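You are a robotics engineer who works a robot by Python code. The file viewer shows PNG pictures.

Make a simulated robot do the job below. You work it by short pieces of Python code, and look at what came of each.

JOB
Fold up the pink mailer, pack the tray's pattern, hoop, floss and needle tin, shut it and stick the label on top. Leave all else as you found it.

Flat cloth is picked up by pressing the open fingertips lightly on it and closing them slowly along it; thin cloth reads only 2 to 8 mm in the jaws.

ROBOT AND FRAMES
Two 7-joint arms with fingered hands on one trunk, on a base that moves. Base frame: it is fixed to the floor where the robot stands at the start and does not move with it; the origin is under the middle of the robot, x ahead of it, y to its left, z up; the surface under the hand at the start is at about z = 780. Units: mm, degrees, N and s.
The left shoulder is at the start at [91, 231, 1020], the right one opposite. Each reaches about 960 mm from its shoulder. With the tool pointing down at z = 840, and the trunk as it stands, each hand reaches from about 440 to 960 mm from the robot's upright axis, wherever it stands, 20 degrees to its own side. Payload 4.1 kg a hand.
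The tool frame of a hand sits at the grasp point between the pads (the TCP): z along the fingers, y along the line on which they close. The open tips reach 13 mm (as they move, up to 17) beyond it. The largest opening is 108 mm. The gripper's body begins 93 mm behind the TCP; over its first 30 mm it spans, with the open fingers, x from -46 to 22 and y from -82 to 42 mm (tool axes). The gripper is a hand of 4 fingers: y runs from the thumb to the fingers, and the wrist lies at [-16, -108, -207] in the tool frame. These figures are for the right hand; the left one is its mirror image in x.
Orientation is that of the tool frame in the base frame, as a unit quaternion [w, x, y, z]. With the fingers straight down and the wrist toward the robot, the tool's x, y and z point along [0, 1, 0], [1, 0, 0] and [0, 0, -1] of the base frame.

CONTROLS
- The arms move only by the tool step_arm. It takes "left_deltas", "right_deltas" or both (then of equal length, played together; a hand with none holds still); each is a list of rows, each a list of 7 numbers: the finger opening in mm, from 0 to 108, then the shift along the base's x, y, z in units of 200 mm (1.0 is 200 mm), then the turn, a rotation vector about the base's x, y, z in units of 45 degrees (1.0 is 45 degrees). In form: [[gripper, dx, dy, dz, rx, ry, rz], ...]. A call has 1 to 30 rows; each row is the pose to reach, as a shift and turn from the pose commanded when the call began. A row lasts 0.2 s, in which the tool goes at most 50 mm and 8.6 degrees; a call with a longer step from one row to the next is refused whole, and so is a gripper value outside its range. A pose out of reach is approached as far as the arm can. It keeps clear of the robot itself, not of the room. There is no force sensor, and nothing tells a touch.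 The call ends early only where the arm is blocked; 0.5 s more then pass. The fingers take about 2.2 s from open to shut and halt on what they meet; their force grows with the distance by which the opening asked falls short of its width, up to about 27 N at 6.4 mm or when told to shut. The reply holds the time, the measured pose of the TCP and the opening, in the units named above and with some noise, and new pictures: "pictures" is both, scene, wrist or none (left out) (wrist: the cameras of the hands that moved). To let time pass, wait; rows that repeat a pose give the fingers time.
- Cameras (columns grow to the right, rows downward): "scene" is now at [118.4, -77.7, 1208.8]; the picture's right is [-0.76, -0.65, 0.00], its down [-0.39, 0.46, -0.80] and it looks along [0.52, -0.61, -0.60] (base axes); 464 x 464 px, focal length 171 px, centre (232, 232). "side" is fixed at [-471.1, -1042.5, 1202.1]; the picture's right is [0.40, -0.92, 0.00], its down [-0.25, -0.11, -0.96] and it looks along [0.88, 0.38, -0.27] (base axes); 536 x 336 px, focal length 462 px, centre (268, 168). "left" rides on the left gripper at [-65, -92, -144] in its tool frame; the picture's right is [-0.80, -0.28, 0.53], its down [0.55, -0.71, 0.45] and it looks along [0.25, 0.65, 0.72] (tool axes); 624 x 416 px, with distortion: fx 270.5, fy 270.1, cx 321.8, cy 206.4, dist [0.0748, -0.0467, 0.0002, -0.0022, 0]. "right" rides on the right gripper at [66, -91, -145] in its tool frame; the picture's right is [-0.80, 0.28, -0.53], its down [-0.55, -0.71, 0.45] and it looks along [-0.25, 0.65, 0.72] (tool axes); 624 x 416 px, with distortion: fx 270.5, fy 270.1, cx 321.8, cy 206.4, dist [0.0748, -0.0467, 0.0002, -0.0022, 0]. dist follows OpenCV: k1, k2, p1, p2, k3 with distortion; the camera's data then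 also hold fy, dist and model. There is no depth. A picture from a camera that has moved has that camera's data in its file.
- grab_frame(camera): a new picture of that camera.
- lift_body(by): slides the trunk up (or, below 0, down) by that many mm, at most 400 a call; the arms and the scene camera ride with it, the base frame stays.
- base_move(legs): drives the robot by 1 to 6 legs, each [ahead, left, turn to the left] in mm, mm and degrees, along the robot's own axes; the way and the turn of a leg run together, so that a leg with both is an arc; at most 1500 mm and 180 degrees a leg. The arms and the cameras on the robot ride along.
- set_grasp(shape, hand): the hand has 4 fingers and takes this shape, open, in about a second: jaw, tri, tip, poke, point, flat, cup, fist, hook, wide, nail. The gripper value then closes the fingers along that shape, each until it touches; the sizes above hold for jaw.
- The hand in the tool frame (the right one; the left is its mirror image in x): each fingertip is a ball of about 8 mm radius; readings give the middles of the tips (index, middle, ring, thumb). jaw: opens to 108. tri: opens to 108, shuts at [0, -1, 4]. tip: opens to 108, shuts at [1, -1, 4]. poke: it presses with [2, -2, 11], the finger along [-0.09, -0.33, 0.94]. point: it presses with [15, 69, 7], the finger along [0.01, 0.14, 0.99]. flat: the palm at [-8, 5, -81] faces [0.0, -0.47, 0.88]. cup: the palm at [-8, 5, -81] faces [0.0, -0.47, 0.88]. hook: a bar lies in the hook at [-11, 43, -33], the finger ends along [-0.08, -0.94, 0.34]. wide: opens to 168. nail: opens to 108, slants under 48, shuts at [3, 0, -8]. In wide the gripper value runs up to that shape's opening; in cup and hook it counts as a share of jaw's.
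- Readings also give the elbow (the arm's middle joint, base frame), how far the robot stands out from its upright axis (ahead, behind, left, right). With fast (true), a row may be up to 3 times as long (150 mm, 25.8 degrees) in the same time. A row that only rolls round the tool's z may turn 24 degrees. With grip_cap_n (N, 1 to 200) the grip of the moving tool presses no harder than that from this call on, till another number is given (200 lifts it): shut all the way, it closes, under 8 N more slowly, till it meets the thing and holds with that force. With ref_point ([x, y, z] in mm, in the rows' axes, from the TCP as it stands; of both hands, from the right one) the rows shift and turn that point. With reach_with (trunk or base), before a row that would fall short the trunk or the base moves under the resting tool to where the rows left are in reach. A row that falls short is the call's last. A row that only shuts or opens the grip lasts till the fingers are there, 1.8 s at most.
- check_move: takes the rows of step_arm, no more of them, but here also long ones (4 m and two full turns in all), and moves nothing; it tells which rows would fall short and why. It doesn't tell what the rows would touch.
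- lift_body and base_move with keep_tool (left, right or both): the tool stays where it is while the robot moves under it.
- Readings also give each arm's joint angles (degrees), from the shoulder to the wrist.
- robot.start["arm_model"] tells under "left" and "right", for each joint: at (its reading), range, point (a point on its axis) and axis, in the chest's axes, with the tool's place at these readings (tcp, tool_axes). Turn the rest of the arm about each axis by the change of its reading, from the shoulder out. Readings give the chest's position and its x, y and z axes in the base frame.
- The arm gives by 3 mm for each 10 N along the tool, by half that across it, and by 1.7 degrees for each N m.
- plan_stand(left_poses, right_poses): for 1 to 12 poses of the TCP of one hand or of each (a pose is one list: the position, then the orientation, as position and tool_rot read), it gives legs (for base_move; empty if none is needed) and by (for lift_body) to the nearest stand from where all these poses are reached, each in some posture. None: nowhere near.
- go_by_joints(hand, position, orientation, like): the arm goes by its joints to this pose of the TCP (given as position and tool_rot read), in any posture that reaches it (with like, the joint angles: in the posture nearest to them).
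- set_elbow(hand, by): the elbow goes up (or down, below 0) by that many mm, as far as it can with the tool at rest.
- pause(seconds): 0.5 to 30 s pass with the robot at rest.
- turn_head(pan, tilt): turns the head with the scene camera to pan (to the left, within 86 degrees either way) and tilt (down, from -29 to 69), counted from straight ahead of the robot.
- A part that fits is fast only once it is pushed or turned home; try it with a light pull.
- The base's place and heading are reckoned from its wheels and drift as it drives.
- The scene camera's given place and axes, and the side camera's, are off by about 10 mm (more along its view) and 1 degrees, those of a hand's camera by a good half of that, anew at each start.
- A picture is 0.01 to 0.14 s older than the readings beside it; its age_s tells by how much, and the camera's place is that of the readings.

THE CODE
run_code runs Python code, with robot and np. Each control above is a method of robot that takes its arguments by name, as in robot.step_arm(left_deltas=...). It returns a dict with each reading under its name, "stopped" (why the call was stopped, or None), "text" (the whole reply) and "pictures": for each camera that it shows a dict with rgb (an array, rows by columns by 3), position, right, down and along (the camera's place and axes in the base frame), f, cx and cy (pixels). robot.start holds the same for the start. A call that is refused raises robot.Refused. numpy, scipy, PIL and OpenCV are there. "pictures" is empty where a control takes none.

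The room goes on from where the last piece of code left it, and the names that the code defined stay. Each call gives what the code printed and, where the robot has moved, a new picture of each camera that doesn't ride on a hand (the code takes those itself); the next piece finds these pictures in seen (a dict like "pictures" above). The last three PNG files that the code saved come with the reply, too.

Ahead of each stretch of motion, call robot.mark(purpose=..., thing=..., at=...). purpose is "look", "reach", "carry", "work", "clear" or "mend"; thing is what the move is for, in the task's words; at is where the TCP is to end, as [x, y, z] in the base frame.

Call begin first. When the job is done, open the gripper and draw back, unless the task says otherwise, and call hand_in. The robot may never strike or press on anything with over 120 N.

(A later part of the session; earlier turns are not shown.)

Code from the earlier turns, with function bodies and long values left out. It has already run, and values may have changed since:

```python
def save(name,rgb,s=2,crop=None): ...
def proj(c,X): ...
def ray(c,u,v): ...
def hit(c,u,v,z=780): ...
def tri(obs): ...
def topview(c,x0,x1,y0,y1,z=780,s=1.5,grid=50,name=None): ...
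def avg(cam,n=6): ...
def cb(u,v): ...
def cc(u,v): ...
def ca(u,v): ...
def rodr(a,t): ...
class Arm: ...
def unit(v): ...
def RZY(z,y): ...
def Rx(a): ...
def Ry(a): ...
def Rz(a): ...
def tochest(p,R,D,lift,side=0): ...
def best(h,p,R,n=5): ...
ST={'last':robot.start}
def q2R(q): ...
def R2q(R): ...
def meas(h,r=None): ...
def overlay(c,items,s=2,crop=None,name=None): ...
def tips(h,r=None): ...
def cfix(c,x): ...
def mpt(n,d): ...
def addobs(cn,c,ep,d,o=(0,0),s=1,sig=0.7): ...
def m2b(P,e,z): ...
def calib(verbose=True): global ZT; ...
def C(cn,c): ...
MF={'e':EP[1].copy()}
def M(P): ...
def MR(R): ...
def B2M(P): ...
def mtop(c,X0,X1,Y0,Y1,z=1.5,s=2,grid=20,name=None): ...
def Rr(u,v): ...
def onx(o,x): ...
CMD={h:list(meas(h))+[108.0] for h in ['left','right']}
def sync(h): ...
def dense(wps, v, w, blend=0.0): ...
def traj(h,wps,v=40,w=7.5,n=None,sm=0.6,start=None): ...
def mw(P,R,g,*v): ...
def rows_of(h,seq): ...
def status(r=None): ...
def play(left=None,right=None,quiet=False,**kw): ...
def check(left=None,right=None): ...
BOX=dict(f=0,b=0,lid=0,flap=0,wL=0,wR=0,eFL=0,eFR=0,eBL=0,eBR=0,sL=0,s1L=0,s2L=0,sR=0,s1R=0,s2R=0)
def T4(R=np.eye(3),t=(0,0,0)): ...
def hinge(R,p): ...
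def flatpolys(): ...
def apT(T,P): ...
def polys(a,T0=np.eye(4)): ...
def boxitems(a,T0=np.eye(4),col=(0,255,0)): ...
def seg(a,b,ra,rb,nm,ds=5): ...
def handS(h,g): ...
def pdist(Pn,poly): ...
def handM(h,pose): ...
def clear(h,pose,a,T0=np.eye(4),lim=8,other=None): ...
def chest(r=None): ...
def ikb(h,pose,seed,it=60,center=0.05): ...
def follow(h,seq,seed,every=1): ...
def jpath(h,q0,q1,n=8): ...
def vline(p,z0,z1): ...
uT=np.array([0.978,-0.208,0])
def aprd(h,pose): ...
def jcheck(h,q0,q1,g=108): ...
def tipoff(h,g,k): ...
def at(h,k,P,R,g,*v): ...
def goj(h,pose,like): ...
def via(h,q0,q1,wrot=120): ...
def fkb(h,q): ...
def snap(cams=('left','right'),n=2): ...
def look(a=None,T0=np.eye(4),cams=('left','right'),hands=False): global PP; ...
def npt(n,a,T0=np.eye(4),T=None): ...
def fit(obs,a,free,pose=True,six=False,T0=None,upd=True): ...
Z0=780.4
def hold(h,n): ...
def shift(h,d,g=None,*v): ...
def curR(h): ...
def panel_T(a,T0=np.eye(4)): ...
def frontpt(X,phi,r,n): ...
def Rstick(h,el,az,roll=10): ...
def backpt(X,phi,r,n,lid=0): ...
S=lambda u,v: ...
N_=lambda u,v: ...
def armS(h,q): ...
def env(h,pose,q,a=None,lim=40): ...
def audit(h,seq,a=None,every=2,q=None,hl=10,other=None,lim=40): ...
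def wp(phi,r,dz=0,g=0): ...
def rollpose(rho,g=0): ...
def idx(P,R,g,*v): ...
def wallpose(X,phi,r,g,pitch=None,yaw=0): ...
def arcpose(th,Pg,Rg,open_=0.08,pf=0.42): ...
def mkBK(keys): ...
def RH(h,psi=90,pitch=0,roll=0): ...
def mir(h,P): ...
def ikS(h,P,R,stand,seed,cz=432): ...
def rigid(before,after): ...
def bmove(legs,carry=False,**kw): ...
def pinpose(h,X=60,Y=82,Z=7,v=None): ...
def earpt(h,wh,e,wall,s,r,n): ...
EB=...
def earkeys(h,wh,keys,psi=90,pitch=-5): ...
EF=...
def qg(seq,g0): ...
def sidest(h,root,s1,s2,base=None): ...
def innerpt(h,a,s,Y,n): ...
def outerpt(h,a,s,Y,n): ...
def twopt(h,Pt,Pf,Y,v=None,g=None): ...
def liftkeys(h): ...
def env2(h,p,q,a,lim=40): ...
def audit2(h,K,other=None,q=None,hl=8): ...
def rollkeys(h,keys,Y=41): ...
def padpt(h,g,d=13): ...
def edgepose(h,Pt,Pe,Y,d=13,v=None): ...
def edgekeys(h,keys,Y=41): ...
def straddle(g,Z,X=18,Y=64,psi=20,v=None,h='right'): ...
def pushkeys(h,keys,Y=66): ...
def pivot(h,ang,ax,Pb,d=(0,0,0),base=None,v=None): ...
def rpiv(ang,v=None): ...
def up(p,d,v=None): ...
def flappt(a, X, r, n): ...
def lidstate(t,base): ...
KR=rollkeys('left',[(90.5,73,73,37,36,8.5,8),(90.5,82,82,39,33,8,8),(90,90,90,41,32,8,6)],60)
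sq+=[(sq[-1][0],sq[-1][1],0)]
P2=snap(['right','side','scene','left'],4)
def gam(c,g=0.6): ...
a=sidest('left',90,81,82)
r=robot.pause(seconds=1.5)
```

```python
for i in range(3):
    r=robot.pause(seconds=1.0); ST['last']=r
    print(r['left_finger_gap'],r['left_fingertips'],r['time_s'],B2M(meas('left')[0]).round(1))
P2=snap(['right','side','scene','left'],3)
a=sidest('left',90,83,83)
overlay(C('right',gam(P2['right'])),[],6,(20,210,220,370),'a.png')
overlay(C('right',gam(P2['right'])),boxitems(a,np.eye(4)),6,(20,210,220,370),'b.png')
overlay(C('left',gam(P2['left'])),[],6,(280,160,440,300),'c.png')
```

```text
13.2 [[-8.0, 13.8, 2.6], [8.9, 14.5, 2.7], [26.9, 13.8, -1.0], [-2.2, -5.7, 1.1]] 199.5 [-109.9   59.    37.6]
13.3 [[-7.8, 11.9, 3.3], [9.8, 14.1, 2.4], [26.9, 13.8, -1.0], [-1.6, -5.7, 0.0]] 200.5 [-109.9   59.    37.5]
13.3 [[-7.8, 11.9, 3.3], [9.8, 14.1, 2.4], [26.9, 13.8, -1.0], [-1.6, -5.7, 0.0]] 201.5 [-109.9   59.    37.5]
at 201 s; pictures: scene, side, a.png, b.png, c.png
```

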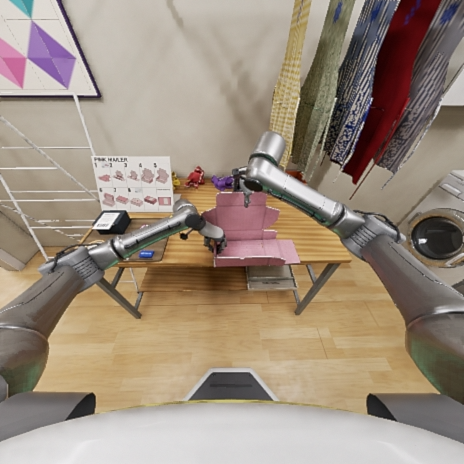

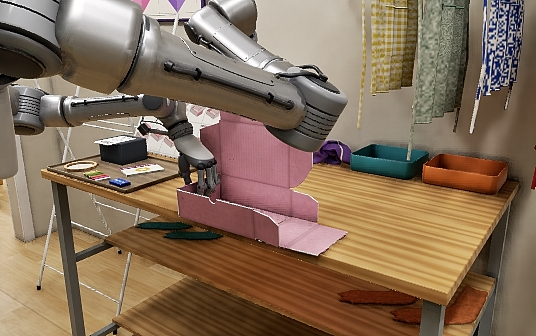

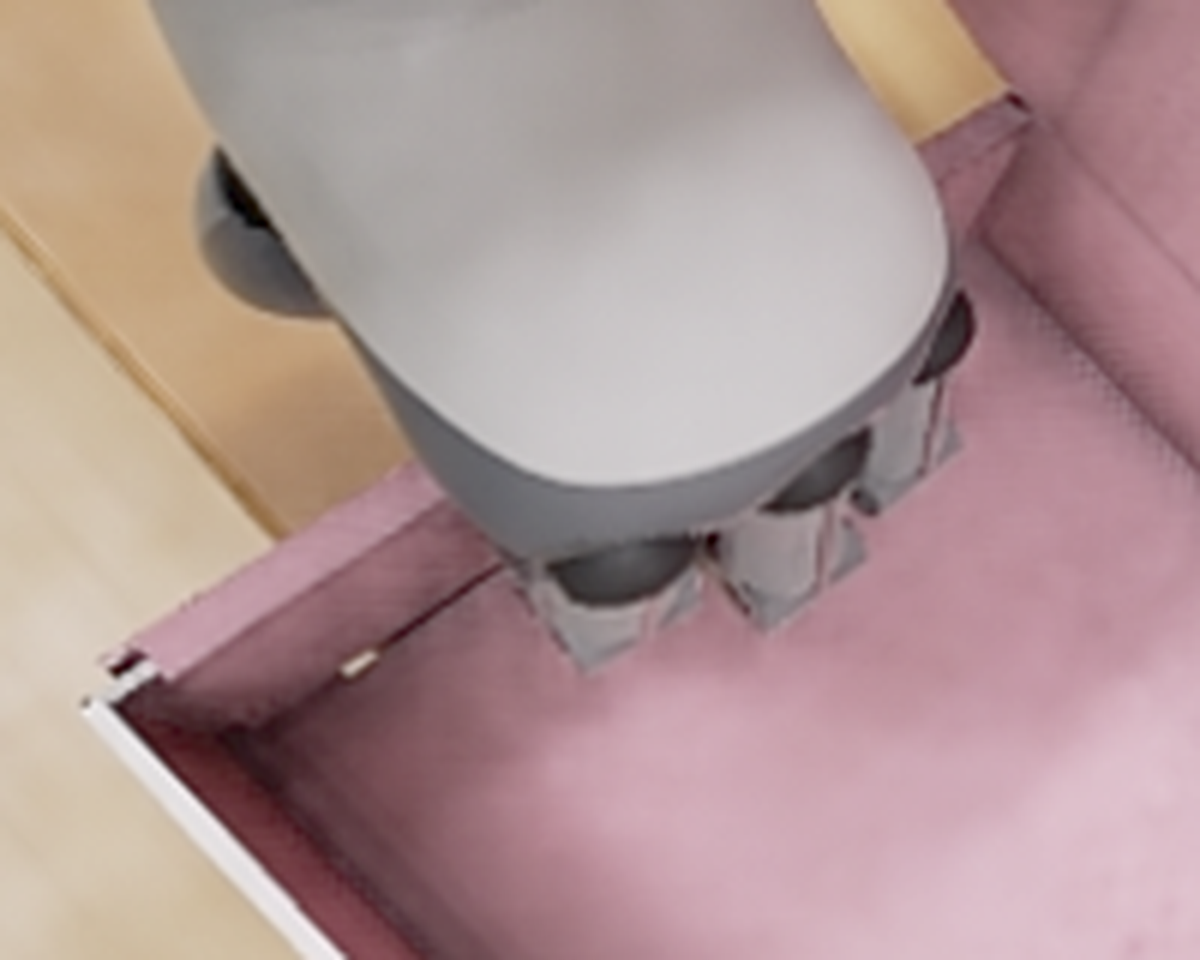

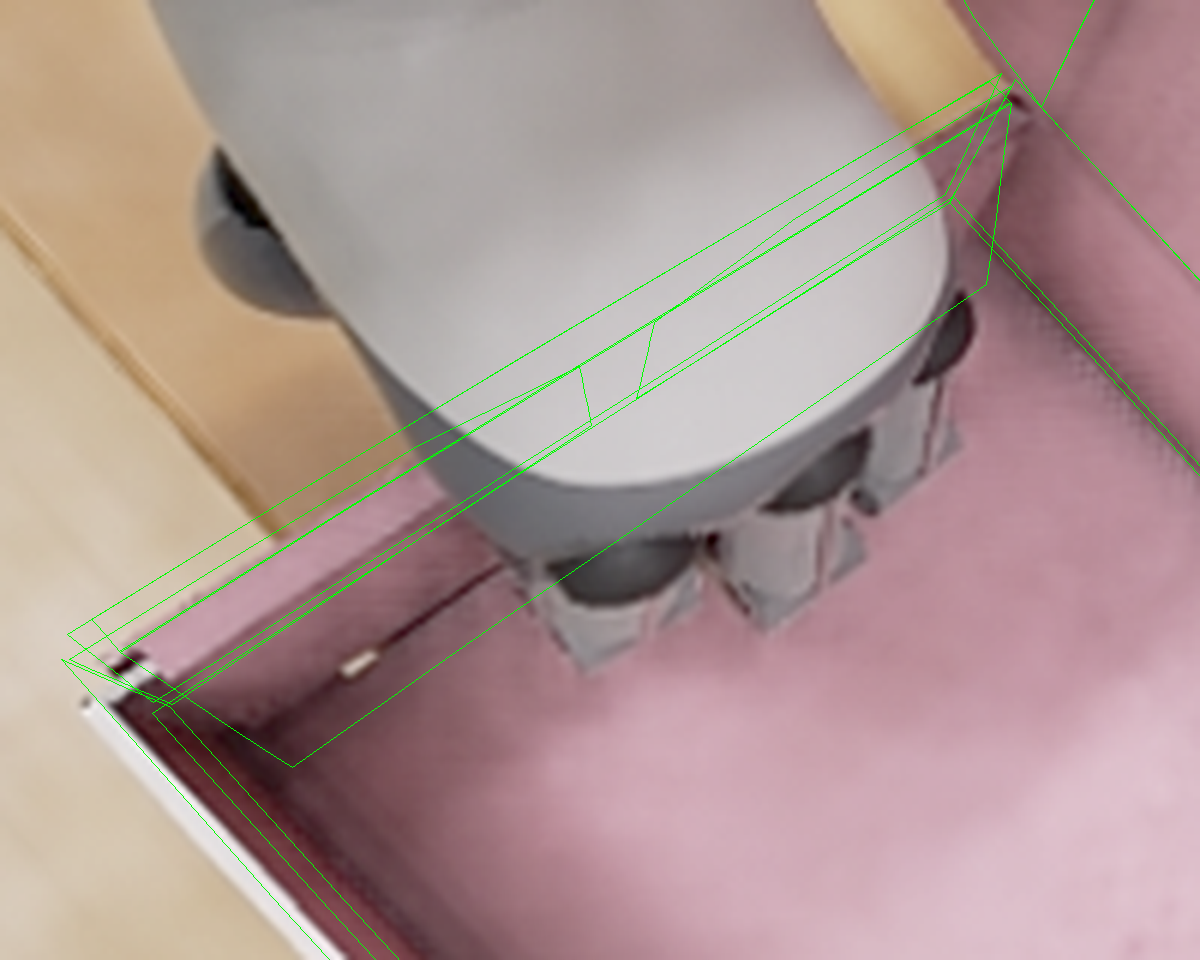

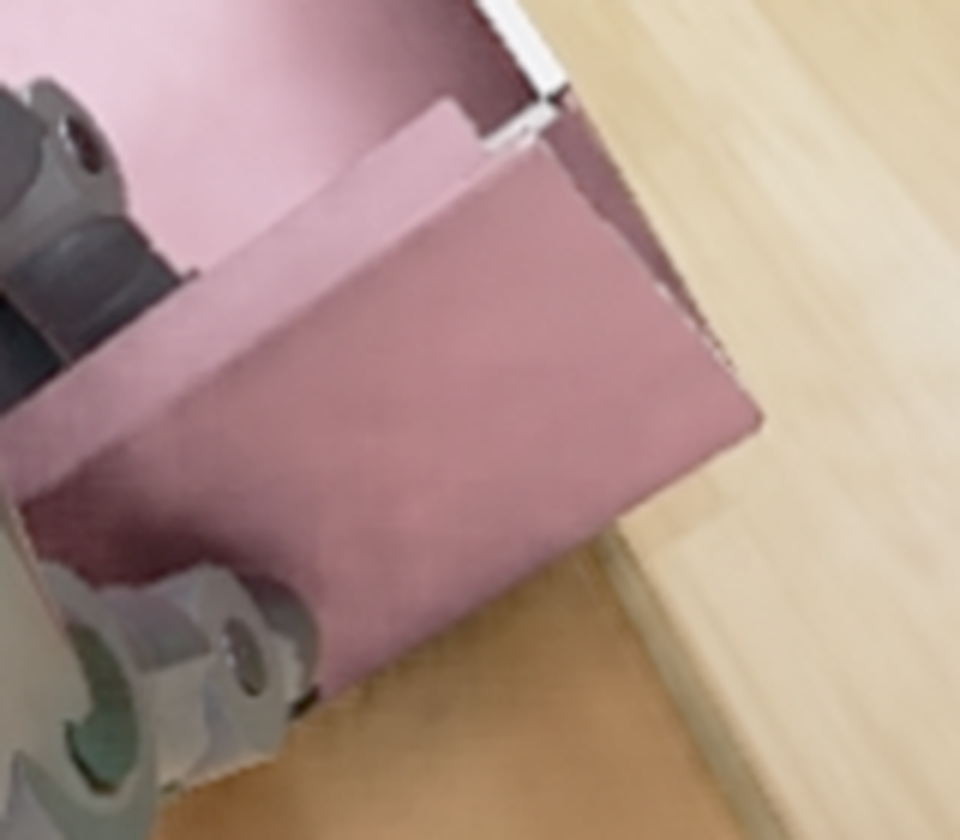

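```python
print(ST['last']['text'][:200]); print(EB); print(EF)
BOX.update(sL=90,s1L=90,s2L=90)
look(BOX,cams=('left','right','side'),hands=True)
for X in (-113,0,113,240):
    Ys=np.linspace(-50,150,201); u=M(np.c_[np.full(201,X),Ys,np.zeros(201)])@uT; print(X,np.interp(503,u,Ys).round(1))
```

```text
time_s: 201.5
left_position: [452.9, -444.8, 817.9]
left_tool_rot: [-0.033, 0.994, -0.106, 0.005]
left_finger_gap: 13.3
left_shape: jaw
left_fingertips: [[-7.8, 11.9, 3.3], [9.8, 14.1, 2.4], [26.9, 13
[(0, 73, 'index', 52, 30, 24, 25), (20, 78, 'index', 54, 26, 11, 18), (45, 81, 'index', 56, 24, 9, 20), (68, 78, 'index', 58, 22, 8, 20), (90, 73, 'ring', 36, 22, 8, 20), (110, 69, 'ring', 48, 22, 8, 18), (130, 66, 'ring', 53, 22, 8, 14), (152, 64, 'ring', 54, 22, 8, 10)]
[(15, 86, 'ring', 56, 24, 9, 16), (40, 88, 'ring', 60, 22, 8, 18), (65, 86, 'index', 48, 20, 8, 18), (90, 83, 'index', 50, 18, 8, 18), (112, 81, 'index', 52, 16, 8, 18), (134, 79, 'index', 54, 14, 8, 14), (150, 78, 'index', 55, 14, 8, 12), (163, 78, 'index', 55, 14, 8, 8)]
-113 26.5
0 27.2
113 27.9
240 28.7
at 201 s; pictures: a.png, b.png, c.png
```

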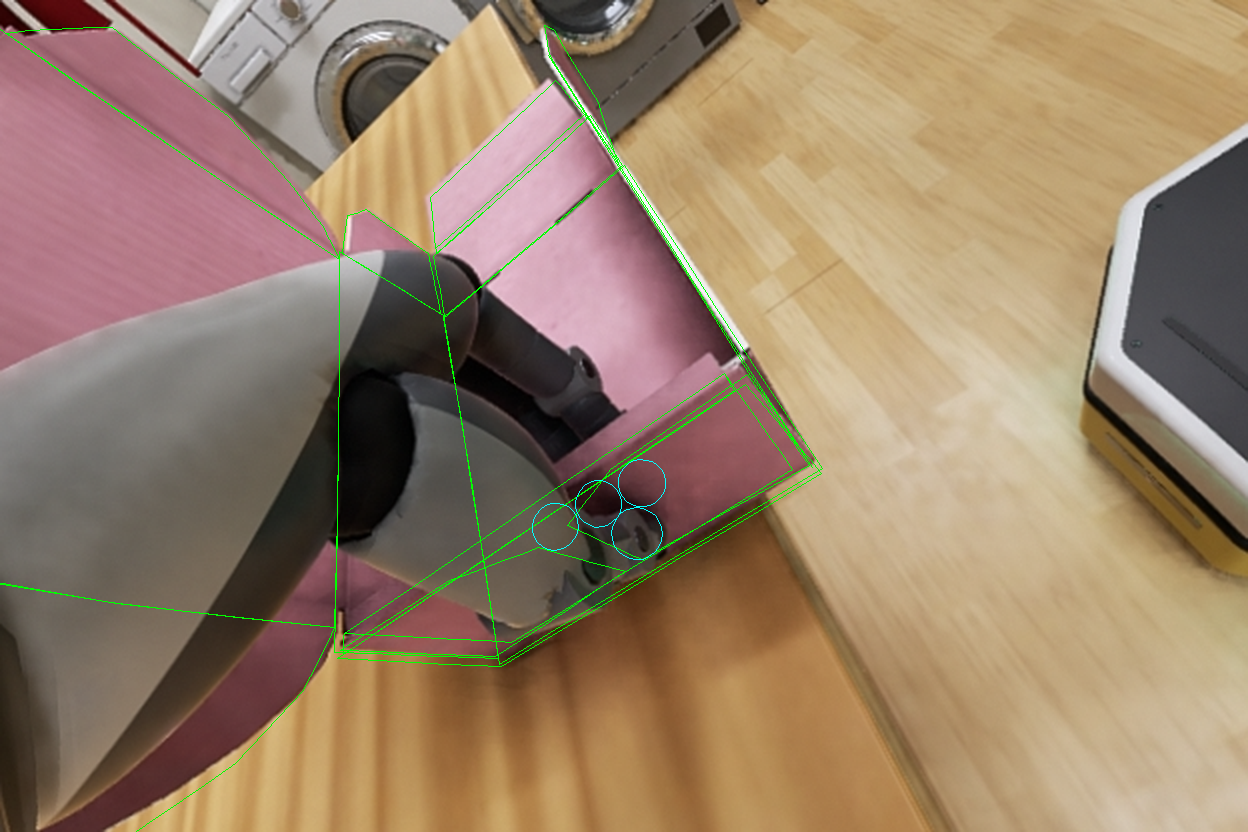

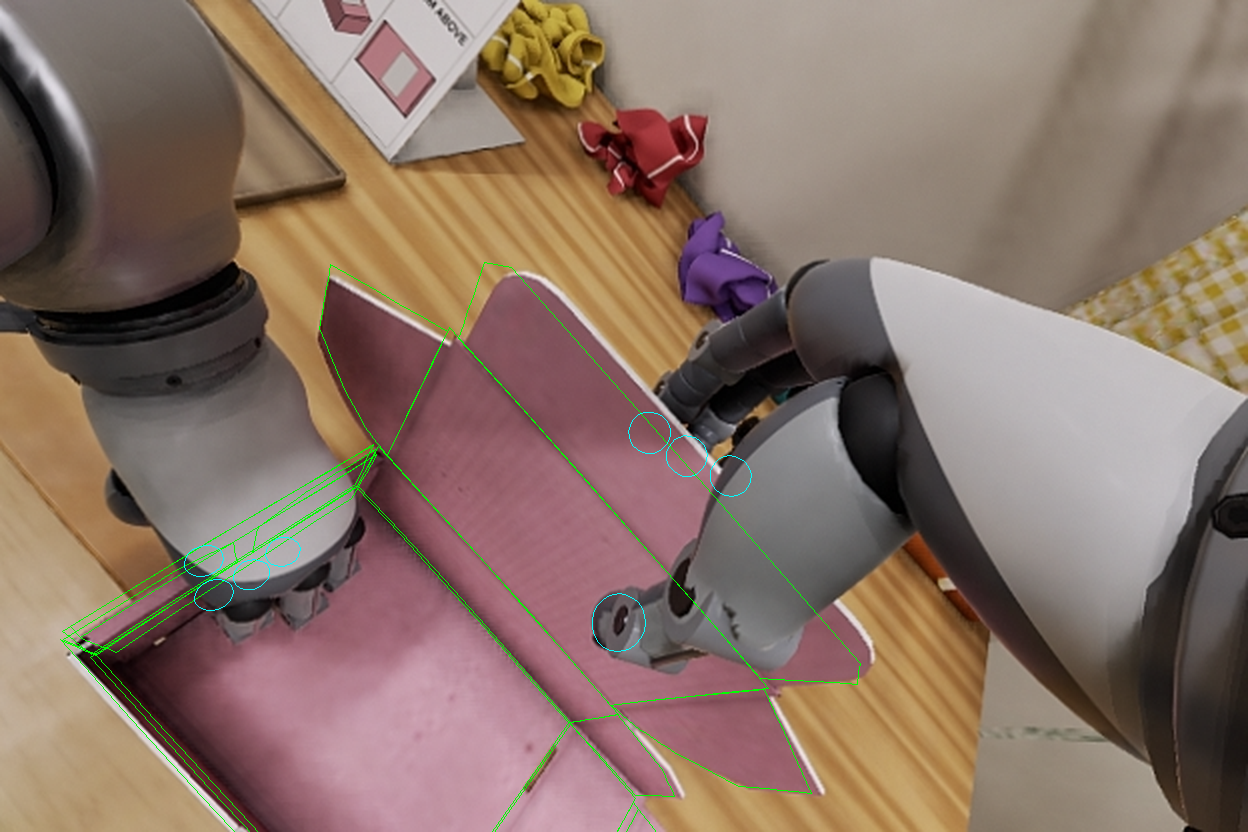

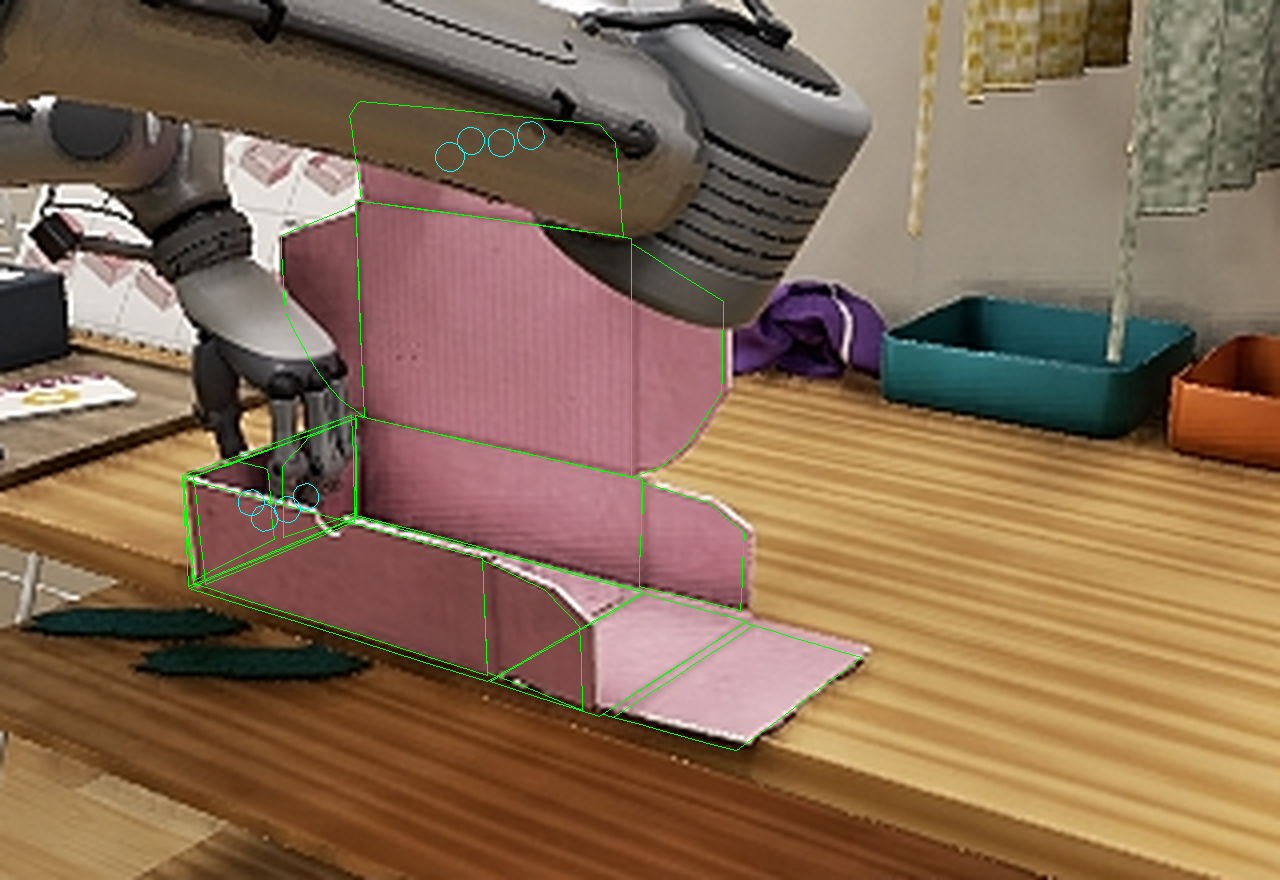

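```python
p0=tuple(CMD['left'])
sq=[up(p0,(0,0,-z)) for z in (2.5,5,6.5)]
robot.mark(purpose='work',thing='pink mailer: left side wall tabs',at=[float(x) for x in sq[-1][0]])
ok=play(left=sq)
print(ST['last']['text'][:420])
P2=snap(['right','left'],3)
overlay(C('right',gam(P2['right'])),[],6,(20,210,220,370),'a.png')
overlay(C('left',gam(P2['left'])),[],6,(280,160,440,300),'c.png')
```

```text
left M [-110.8   61.    35.7] err [-0.5  1.   6.6] rot 0.3 gap 13.2 q [48, 37, -52, 98, 77, -67, -32] elb [-448. -171.  249.]
right M [  4.4 123.9 263.7] err [ 1.2 -1.7  1. ] rot 0.3 gap 55.6 q [62, 32, -45, 108, 44, -91, 50] elb [ 316. -130.  316.]
time_s: 202.6
left_position: [455.1, -444.3, 816.1]
left_tool_rot: [-0.032, 0.994, -0.106, 0.005]
left_finger_gap: 13.2
left_shape: jaw
left_fingertips: [[-7.8, 11.9, 3.3], [9.6, 13.8, 3.3], [26.9, 13.8, -1.0], [-1.6, -5.7, 0.0]]
left_joint angles: [48.0, 37.1, -52.2, 97.5, 77.1, -67.2, -32.1]
left_elbow: [301.0, -65.2, 1029.6]
right_position: [491.9, -570.3, 1044.1]
right_tool_rot: [-0.003, 0.665, 0.746, 0.0]
right_
at 203 s; pictures: scene, side, a.png, c.png
```

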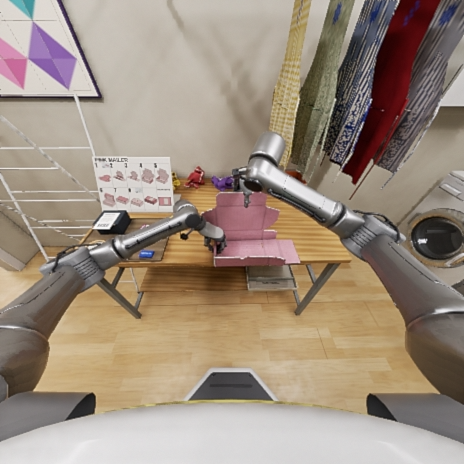

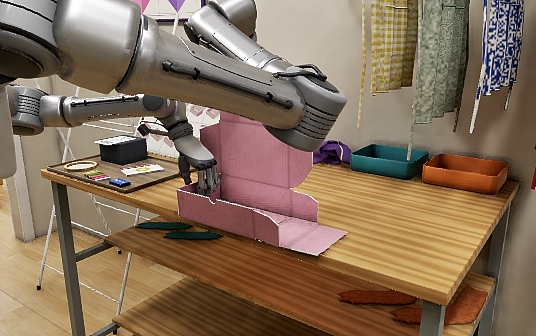

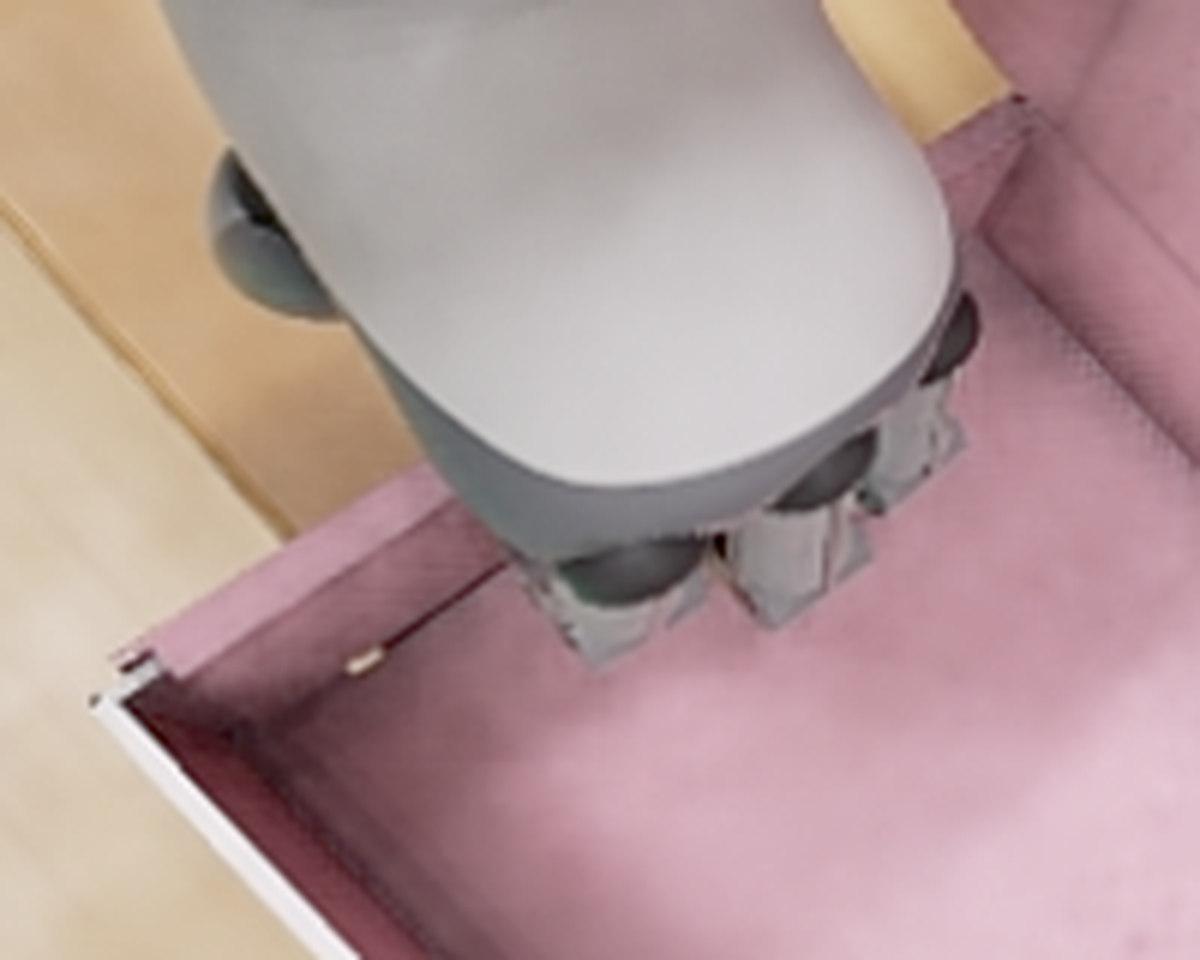

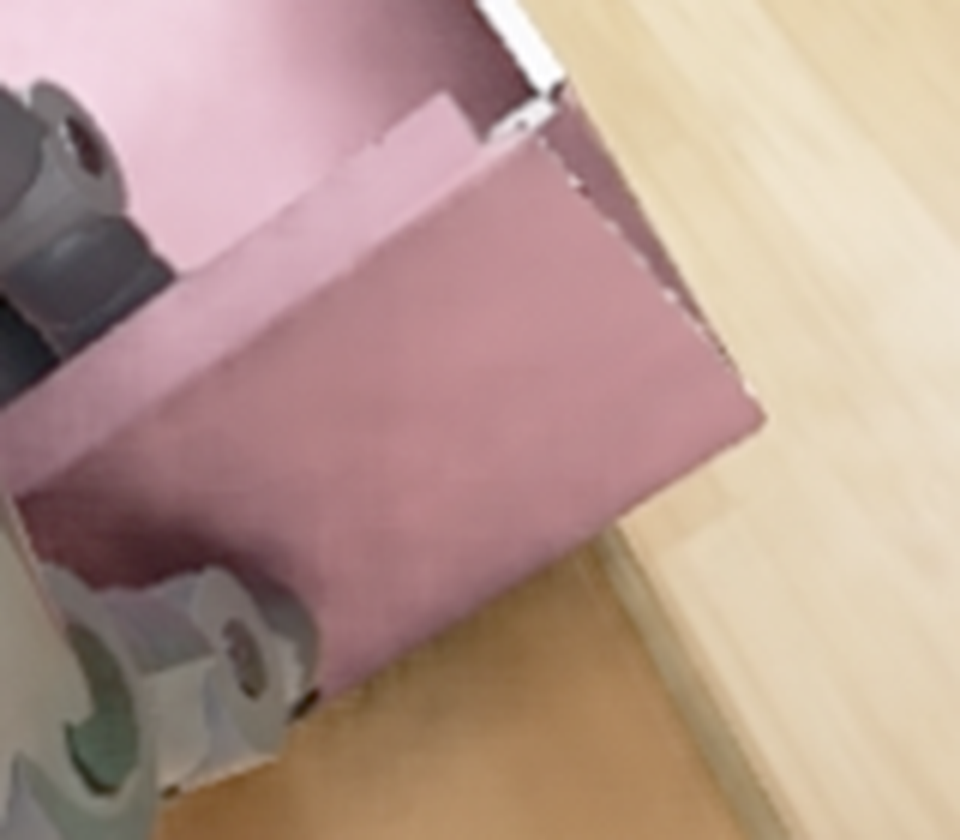

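```python
pL=meas('left')[0]; Zl=B2M(pL)[2]
def yawed(p,ang,Pb=None):
    return pivot('left',ang,[0,0,1],p[0] if Pb is None else Pb,base=p)
l1=up(p0,(0,0,1.0),5); l2=yawed(up(p0,(-38,-20,1.0)),-3)+(14,)
sl=traj('left',[l1,l2])
wR=[up(CMD['right'],(0,4,38),22),mw([120,120,305],RH('right',45,0),70,45),mw([235,125,230],RH('right',78,-3),95,45),mw([235,150,120],RH('right',90,-5),108,36)]
sr=qg(traj('right',wR),CMD['right'][2])
print(len(sl),len(sr))
audit2('right',[(s,dict(BOX,b=86,lid=-4)) for s in sr[::2]],other=CMD['left'],hl=25);
```

```text
6 14
[  3. 127. 274.] 56 [67, 37, -52, 108, 49, -86, 54]  {} {'flap/index': 5.8, 'flap/middle': -1.7, 'flap/ring': -6.6}
[ 27. 128. 301.] 56 [71, 44, -54, 109, 58, -80, 49]  {} {'flap/index': 15.4, 'flap/middle': 10.1, 'flap/ring': 11.6}
[ 93. 122. 304.] 67 [70, 54, -52, 109, 73, -70, 28]  {} {'flap/index': 23.2, 'flap/middle': 14.5, 'flap/ring': 14.5}
[150. 121. 285.] 77 [67, 60, -51, 104, 88, -66, 1]  {} {'flap/middle': 19.9}
[202. 124. 251.] 88 [65, 61, -50, 94, 101, -69, -26]  {} {}
[234. 131. 204.] 98 [64, 57, -50, 84, 105, -75, -47]  {} {'wR/middle': 17.2, 'wR/ring': 14.0}
[235. 146. 138.] 108 [62, 51, -52, 74, 104, -77, -60]  {} {'wR/index': 15.9, 'wR/middle': 0.8, 'wR/ring': 5.5}
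at 203 s; pictures: none, as the robot has not moved
```

```python
robot.mark(purpose='carry',thing='pink mailer',at=[float(x) for x in sl[-1][0]])
ok=play(left=sl,right=sr)
# predicted pose
e=MF['e'].copy(); o=np.array([e[0],e[1],Z0]); Q=Rz(-3); on=l2[0]+Q@(o-l1[0])+MR(np.eye(3))@np.array([4,0,0])
MF['e']=np.array([on[0],on[1],e[2]-3+1.0]); BOX.update(b=86,lid=-4,f=86.5)
look(BOX,cams=('left','right','scene'),hands=True);
```

```text
left M [-147.5   39.3   37.9] err [ 0.8 -0.7  1.3] rot 0.2 gap 12.3 q [46, 43, -52, 102, 81, -68, -36] elb [-483. -188.  258.]
right M [232.8 150.  120.4] err [-2.2  0.   0.4] rot 0.4 gap 105.7 q [55, 42, -35, 72, 90, -88, -61] elb [ 392. -174.  313.]
at 207 s; pictures: scene, side, a.png, b.png, c.png
```

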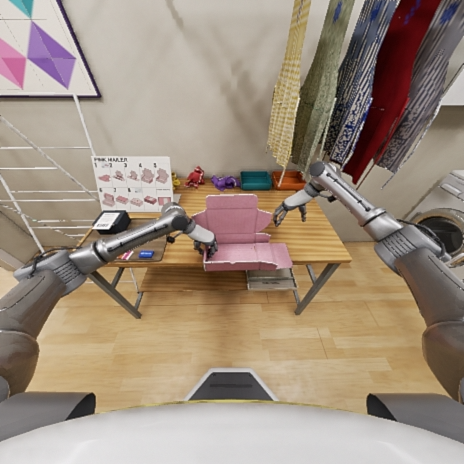

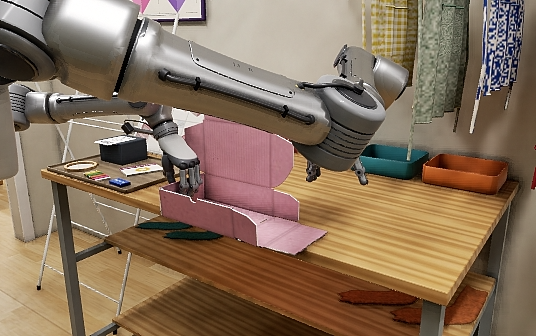

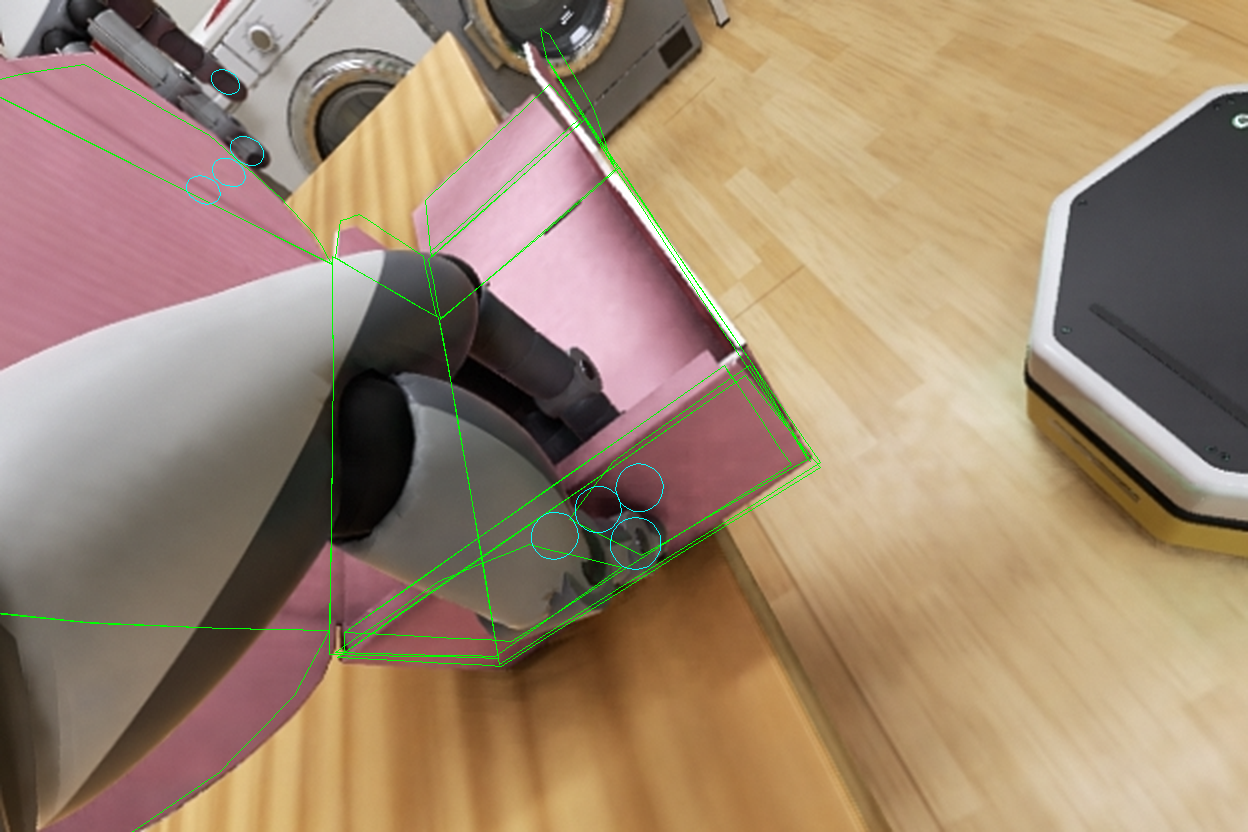

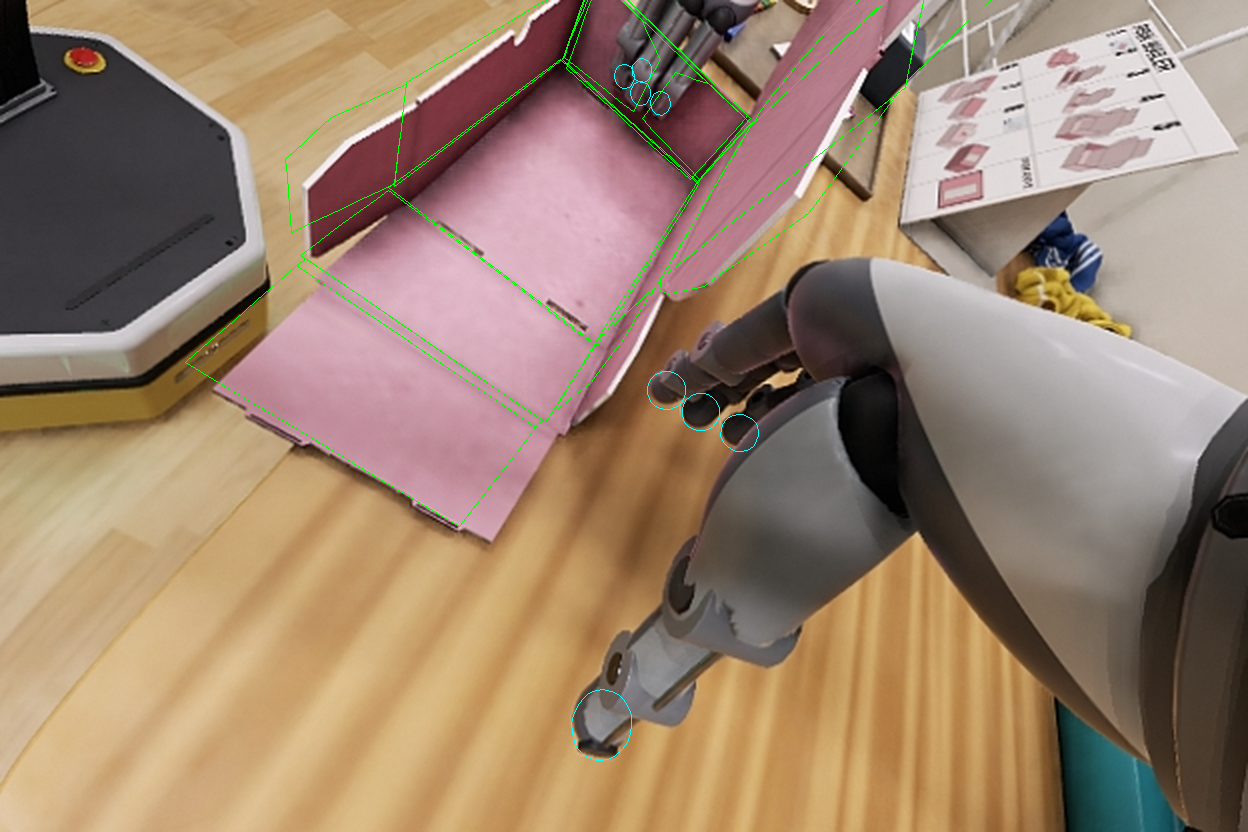

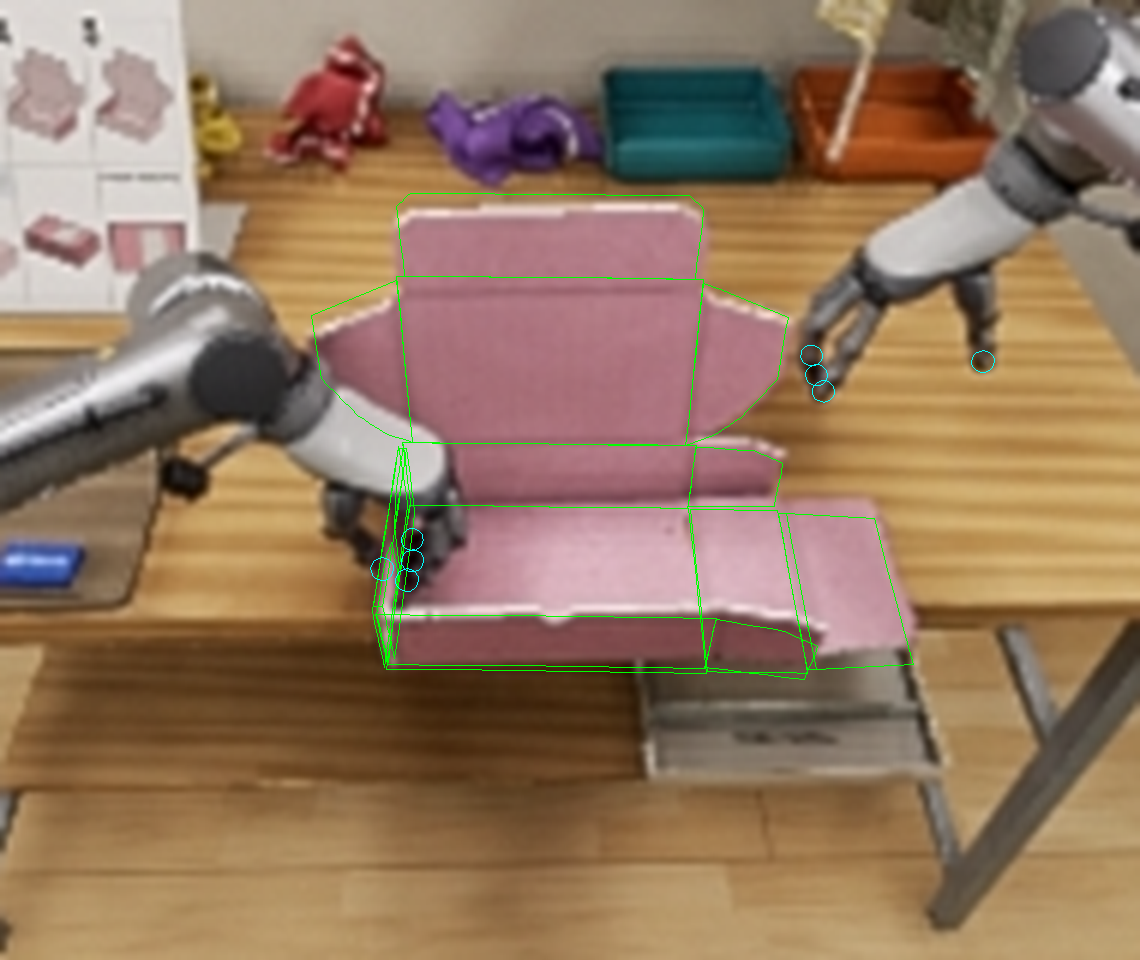

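```python
sq=[(CMD['left'][0],CMD['left'][1],g) for g in (30,)]
robot.mark(purpose='clear',thing='pink mailer: left side wall',at=[float(x) for x in sq[-1][0]])
ok=play(left=sq)
look(None,cams=('left','right'))
overlay(C('right',gam(PP['right'])),[],6,(240,0,420,130),'c.png');
```

```text
left M [-112.6   61.6   36.4] err [ 0.7 -0.1 -0.2] rot 0.3 gap 28.7 q [46, 43, -52, 102, 81, -68, -36] elb [-441. -178.  258.]
right M [265.1 185.8 120. ] err [-0.9  0.7  0. ] rot 0.4 gap 105.7 q [55, 43, -35, 72, 90, -88, -61] elb [ 433. -134.  312.]
at 209 s; pictures: scene, side, a.png, b.png, c.png
```

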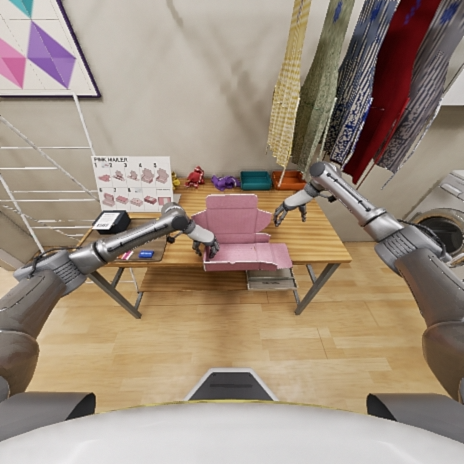

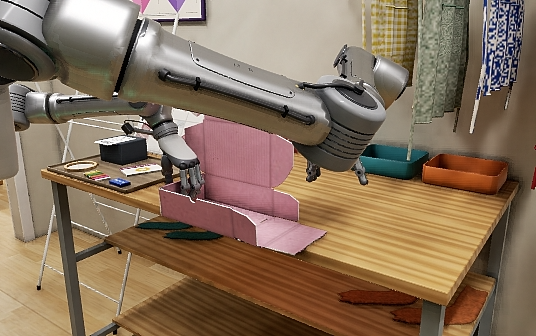

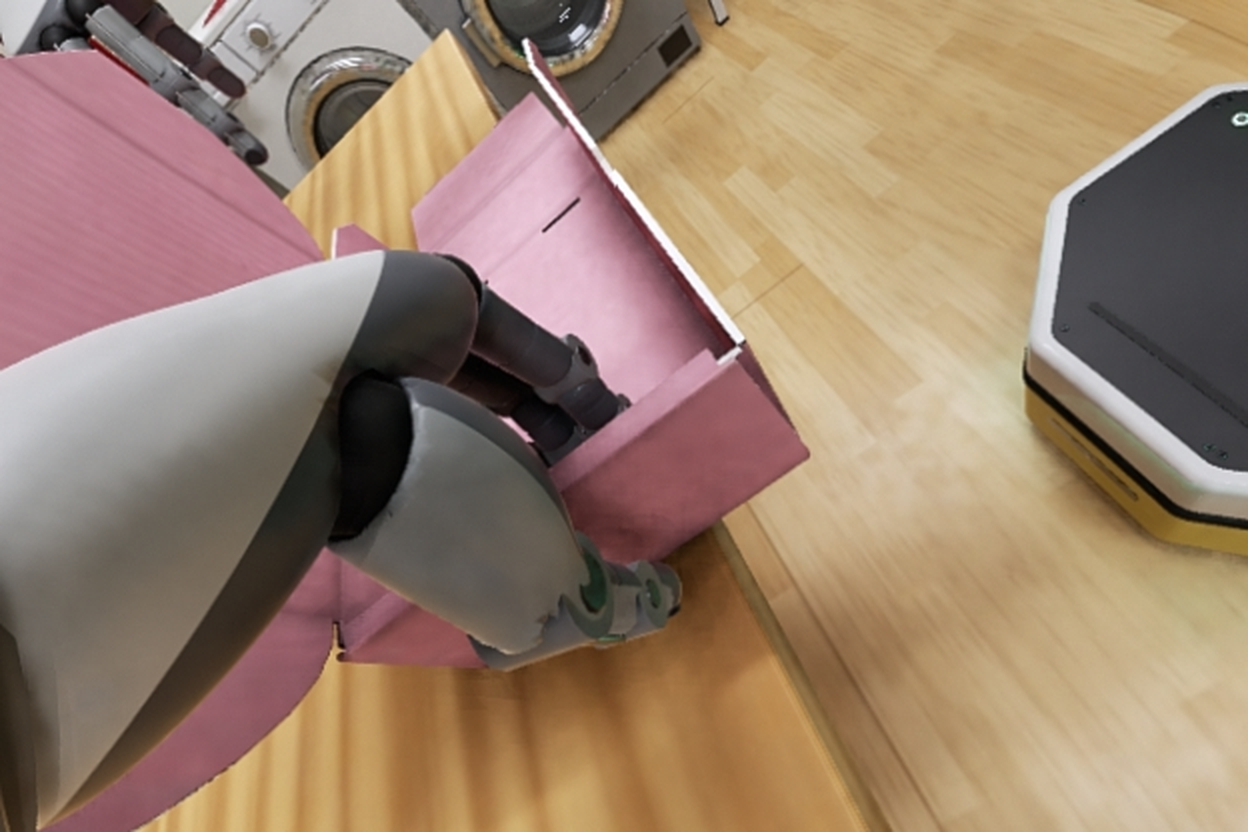

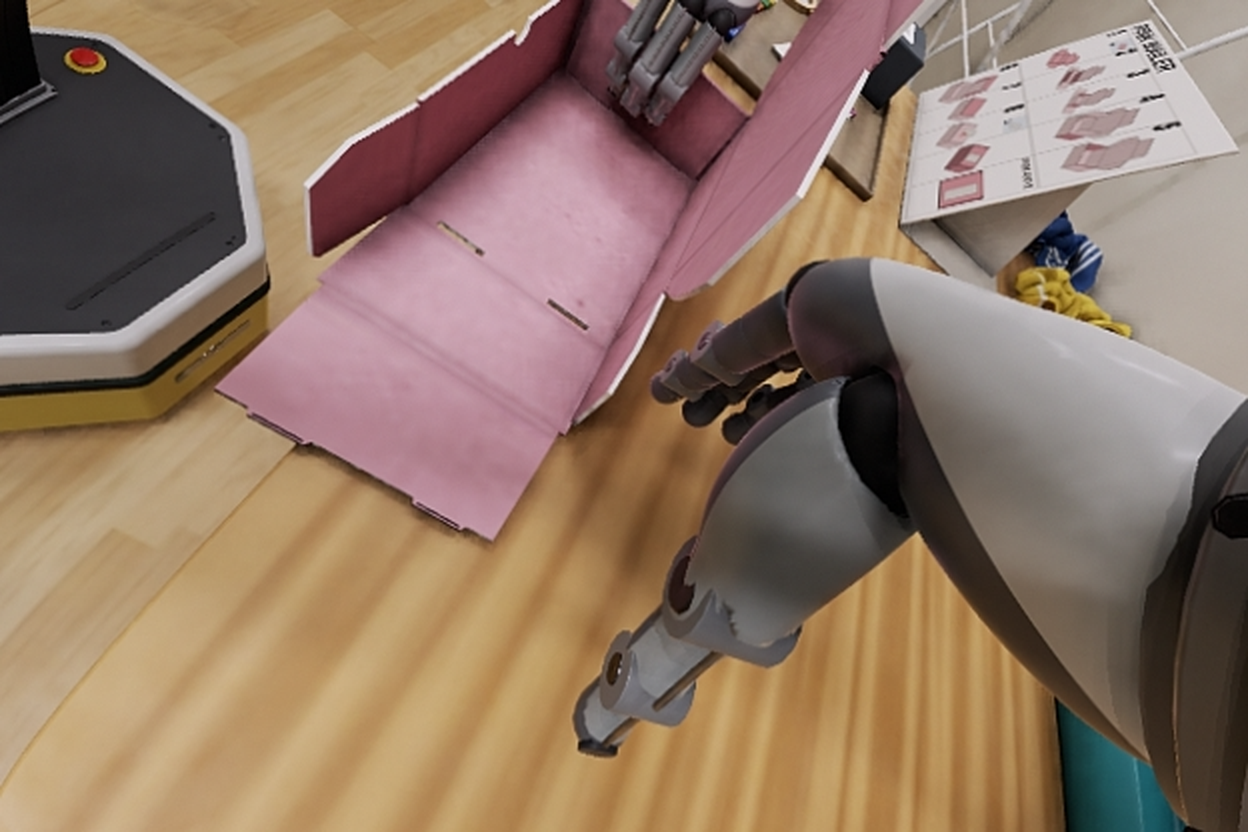

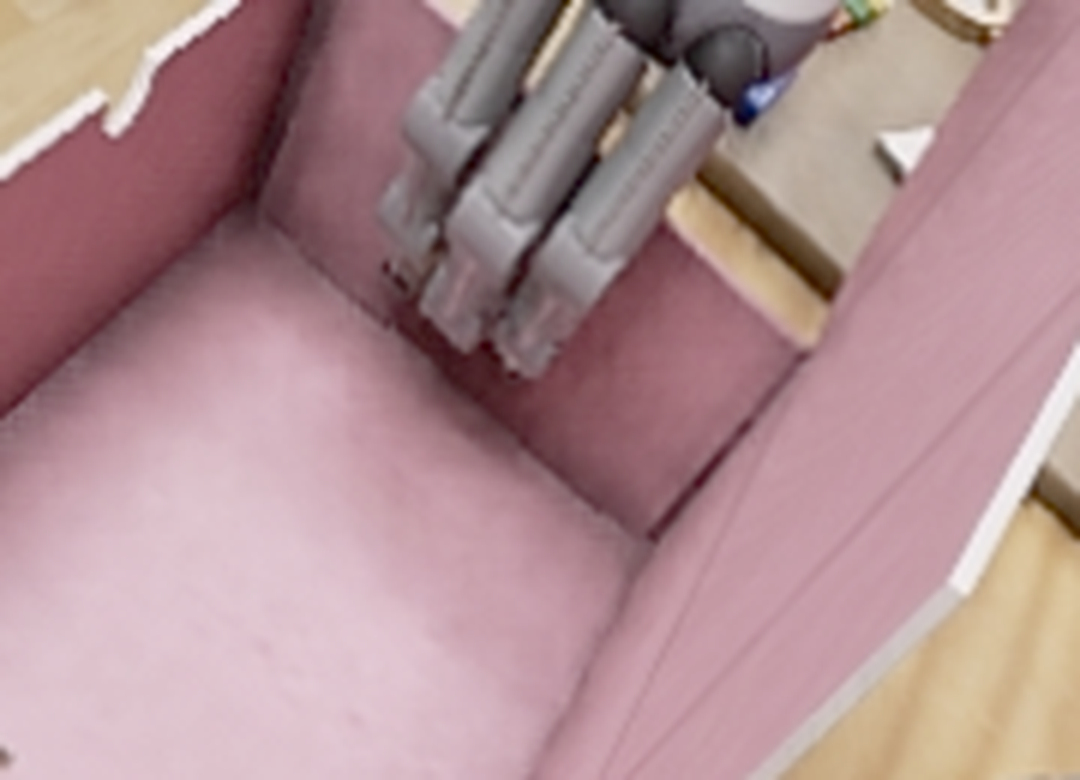

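```python
a=dict(BOX)
obs=[('right',PP['right'],{'RiF':(217,391),'RiB':(494,541),'Rs1':(439,224),'Rs2':(483,253),'Rs3':(549,302),'Rs4':(587,328),'ReF4':(420,101),'ReF2':(308,185),'ReF1':(316,256),'ReB4':(664,294),'ReB2':(578,421),'Rw2':(866,72),'Rw1':(802,195)},(0,0),2),
     ('left',PP['left'],{'LF-':(809,455),'LeF4-':(745,342),'RiF':(532,93),'RiB':(412,210),'Rs1':(579,199),'Rs2':(543,232),'ReF4':(613,171),'ReF2':(526,41)},(0,0),2)]
T=fit(obs,a,['f','b','lid','wR','eFR','eBR'],upd=True); BOX.update(a)
look(BOX,cams=('left','right','scene'));
for X in (-113,0,113,240):
    Ys=np.linspace(-50,150,201); u=M(np.c_[np.full(201,X),Ys,np.zeros(201)])@uT; print(X,np.interp(503,u,Ys).round(1))
status()
```

```text
pose [ 359.5 -504.   -12.1] shift in M [5.  6.3] dth 2.3 {'f': np.float64(84.9), 'b': np.float64(90.1), 'lid': np.float64(24.3), 'wR': np.float64(249.6), 'eFR': np.float64(-6.8), 'eBR': np.float64(11.3)} 
 rms 11.29 [(('right', 'ReB4'), [-0.2, -2.9]), (('right', 'ReB2'), [3.3, -25.0]), (('right', 'Rw1'), [5.7, -1.2]), (('left', 'ReF4'), [-42.9, -52.9]), (('left', 'ReF2'), [0.9, 3.2])]
-113 46.5
0 46.6
113 46.7
240 46.9
left M [-115.3   60.1   36.4] err [ 0.7 -0.2 -0.2] rot 0.3 gap 28.7 q [46, 43, -52, 102, 81, -68, -36] elb [-453. -167.  258.]
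right M [267. 169. 120.] err [-0.9  0.7  0. ] rot 0.4 gap 105.7 q [55, 43, -35, 72, 90, -88, -61] elb [ 422. -157.  312.]
at 209 s; pictures: a.png, b.png, c.png
```

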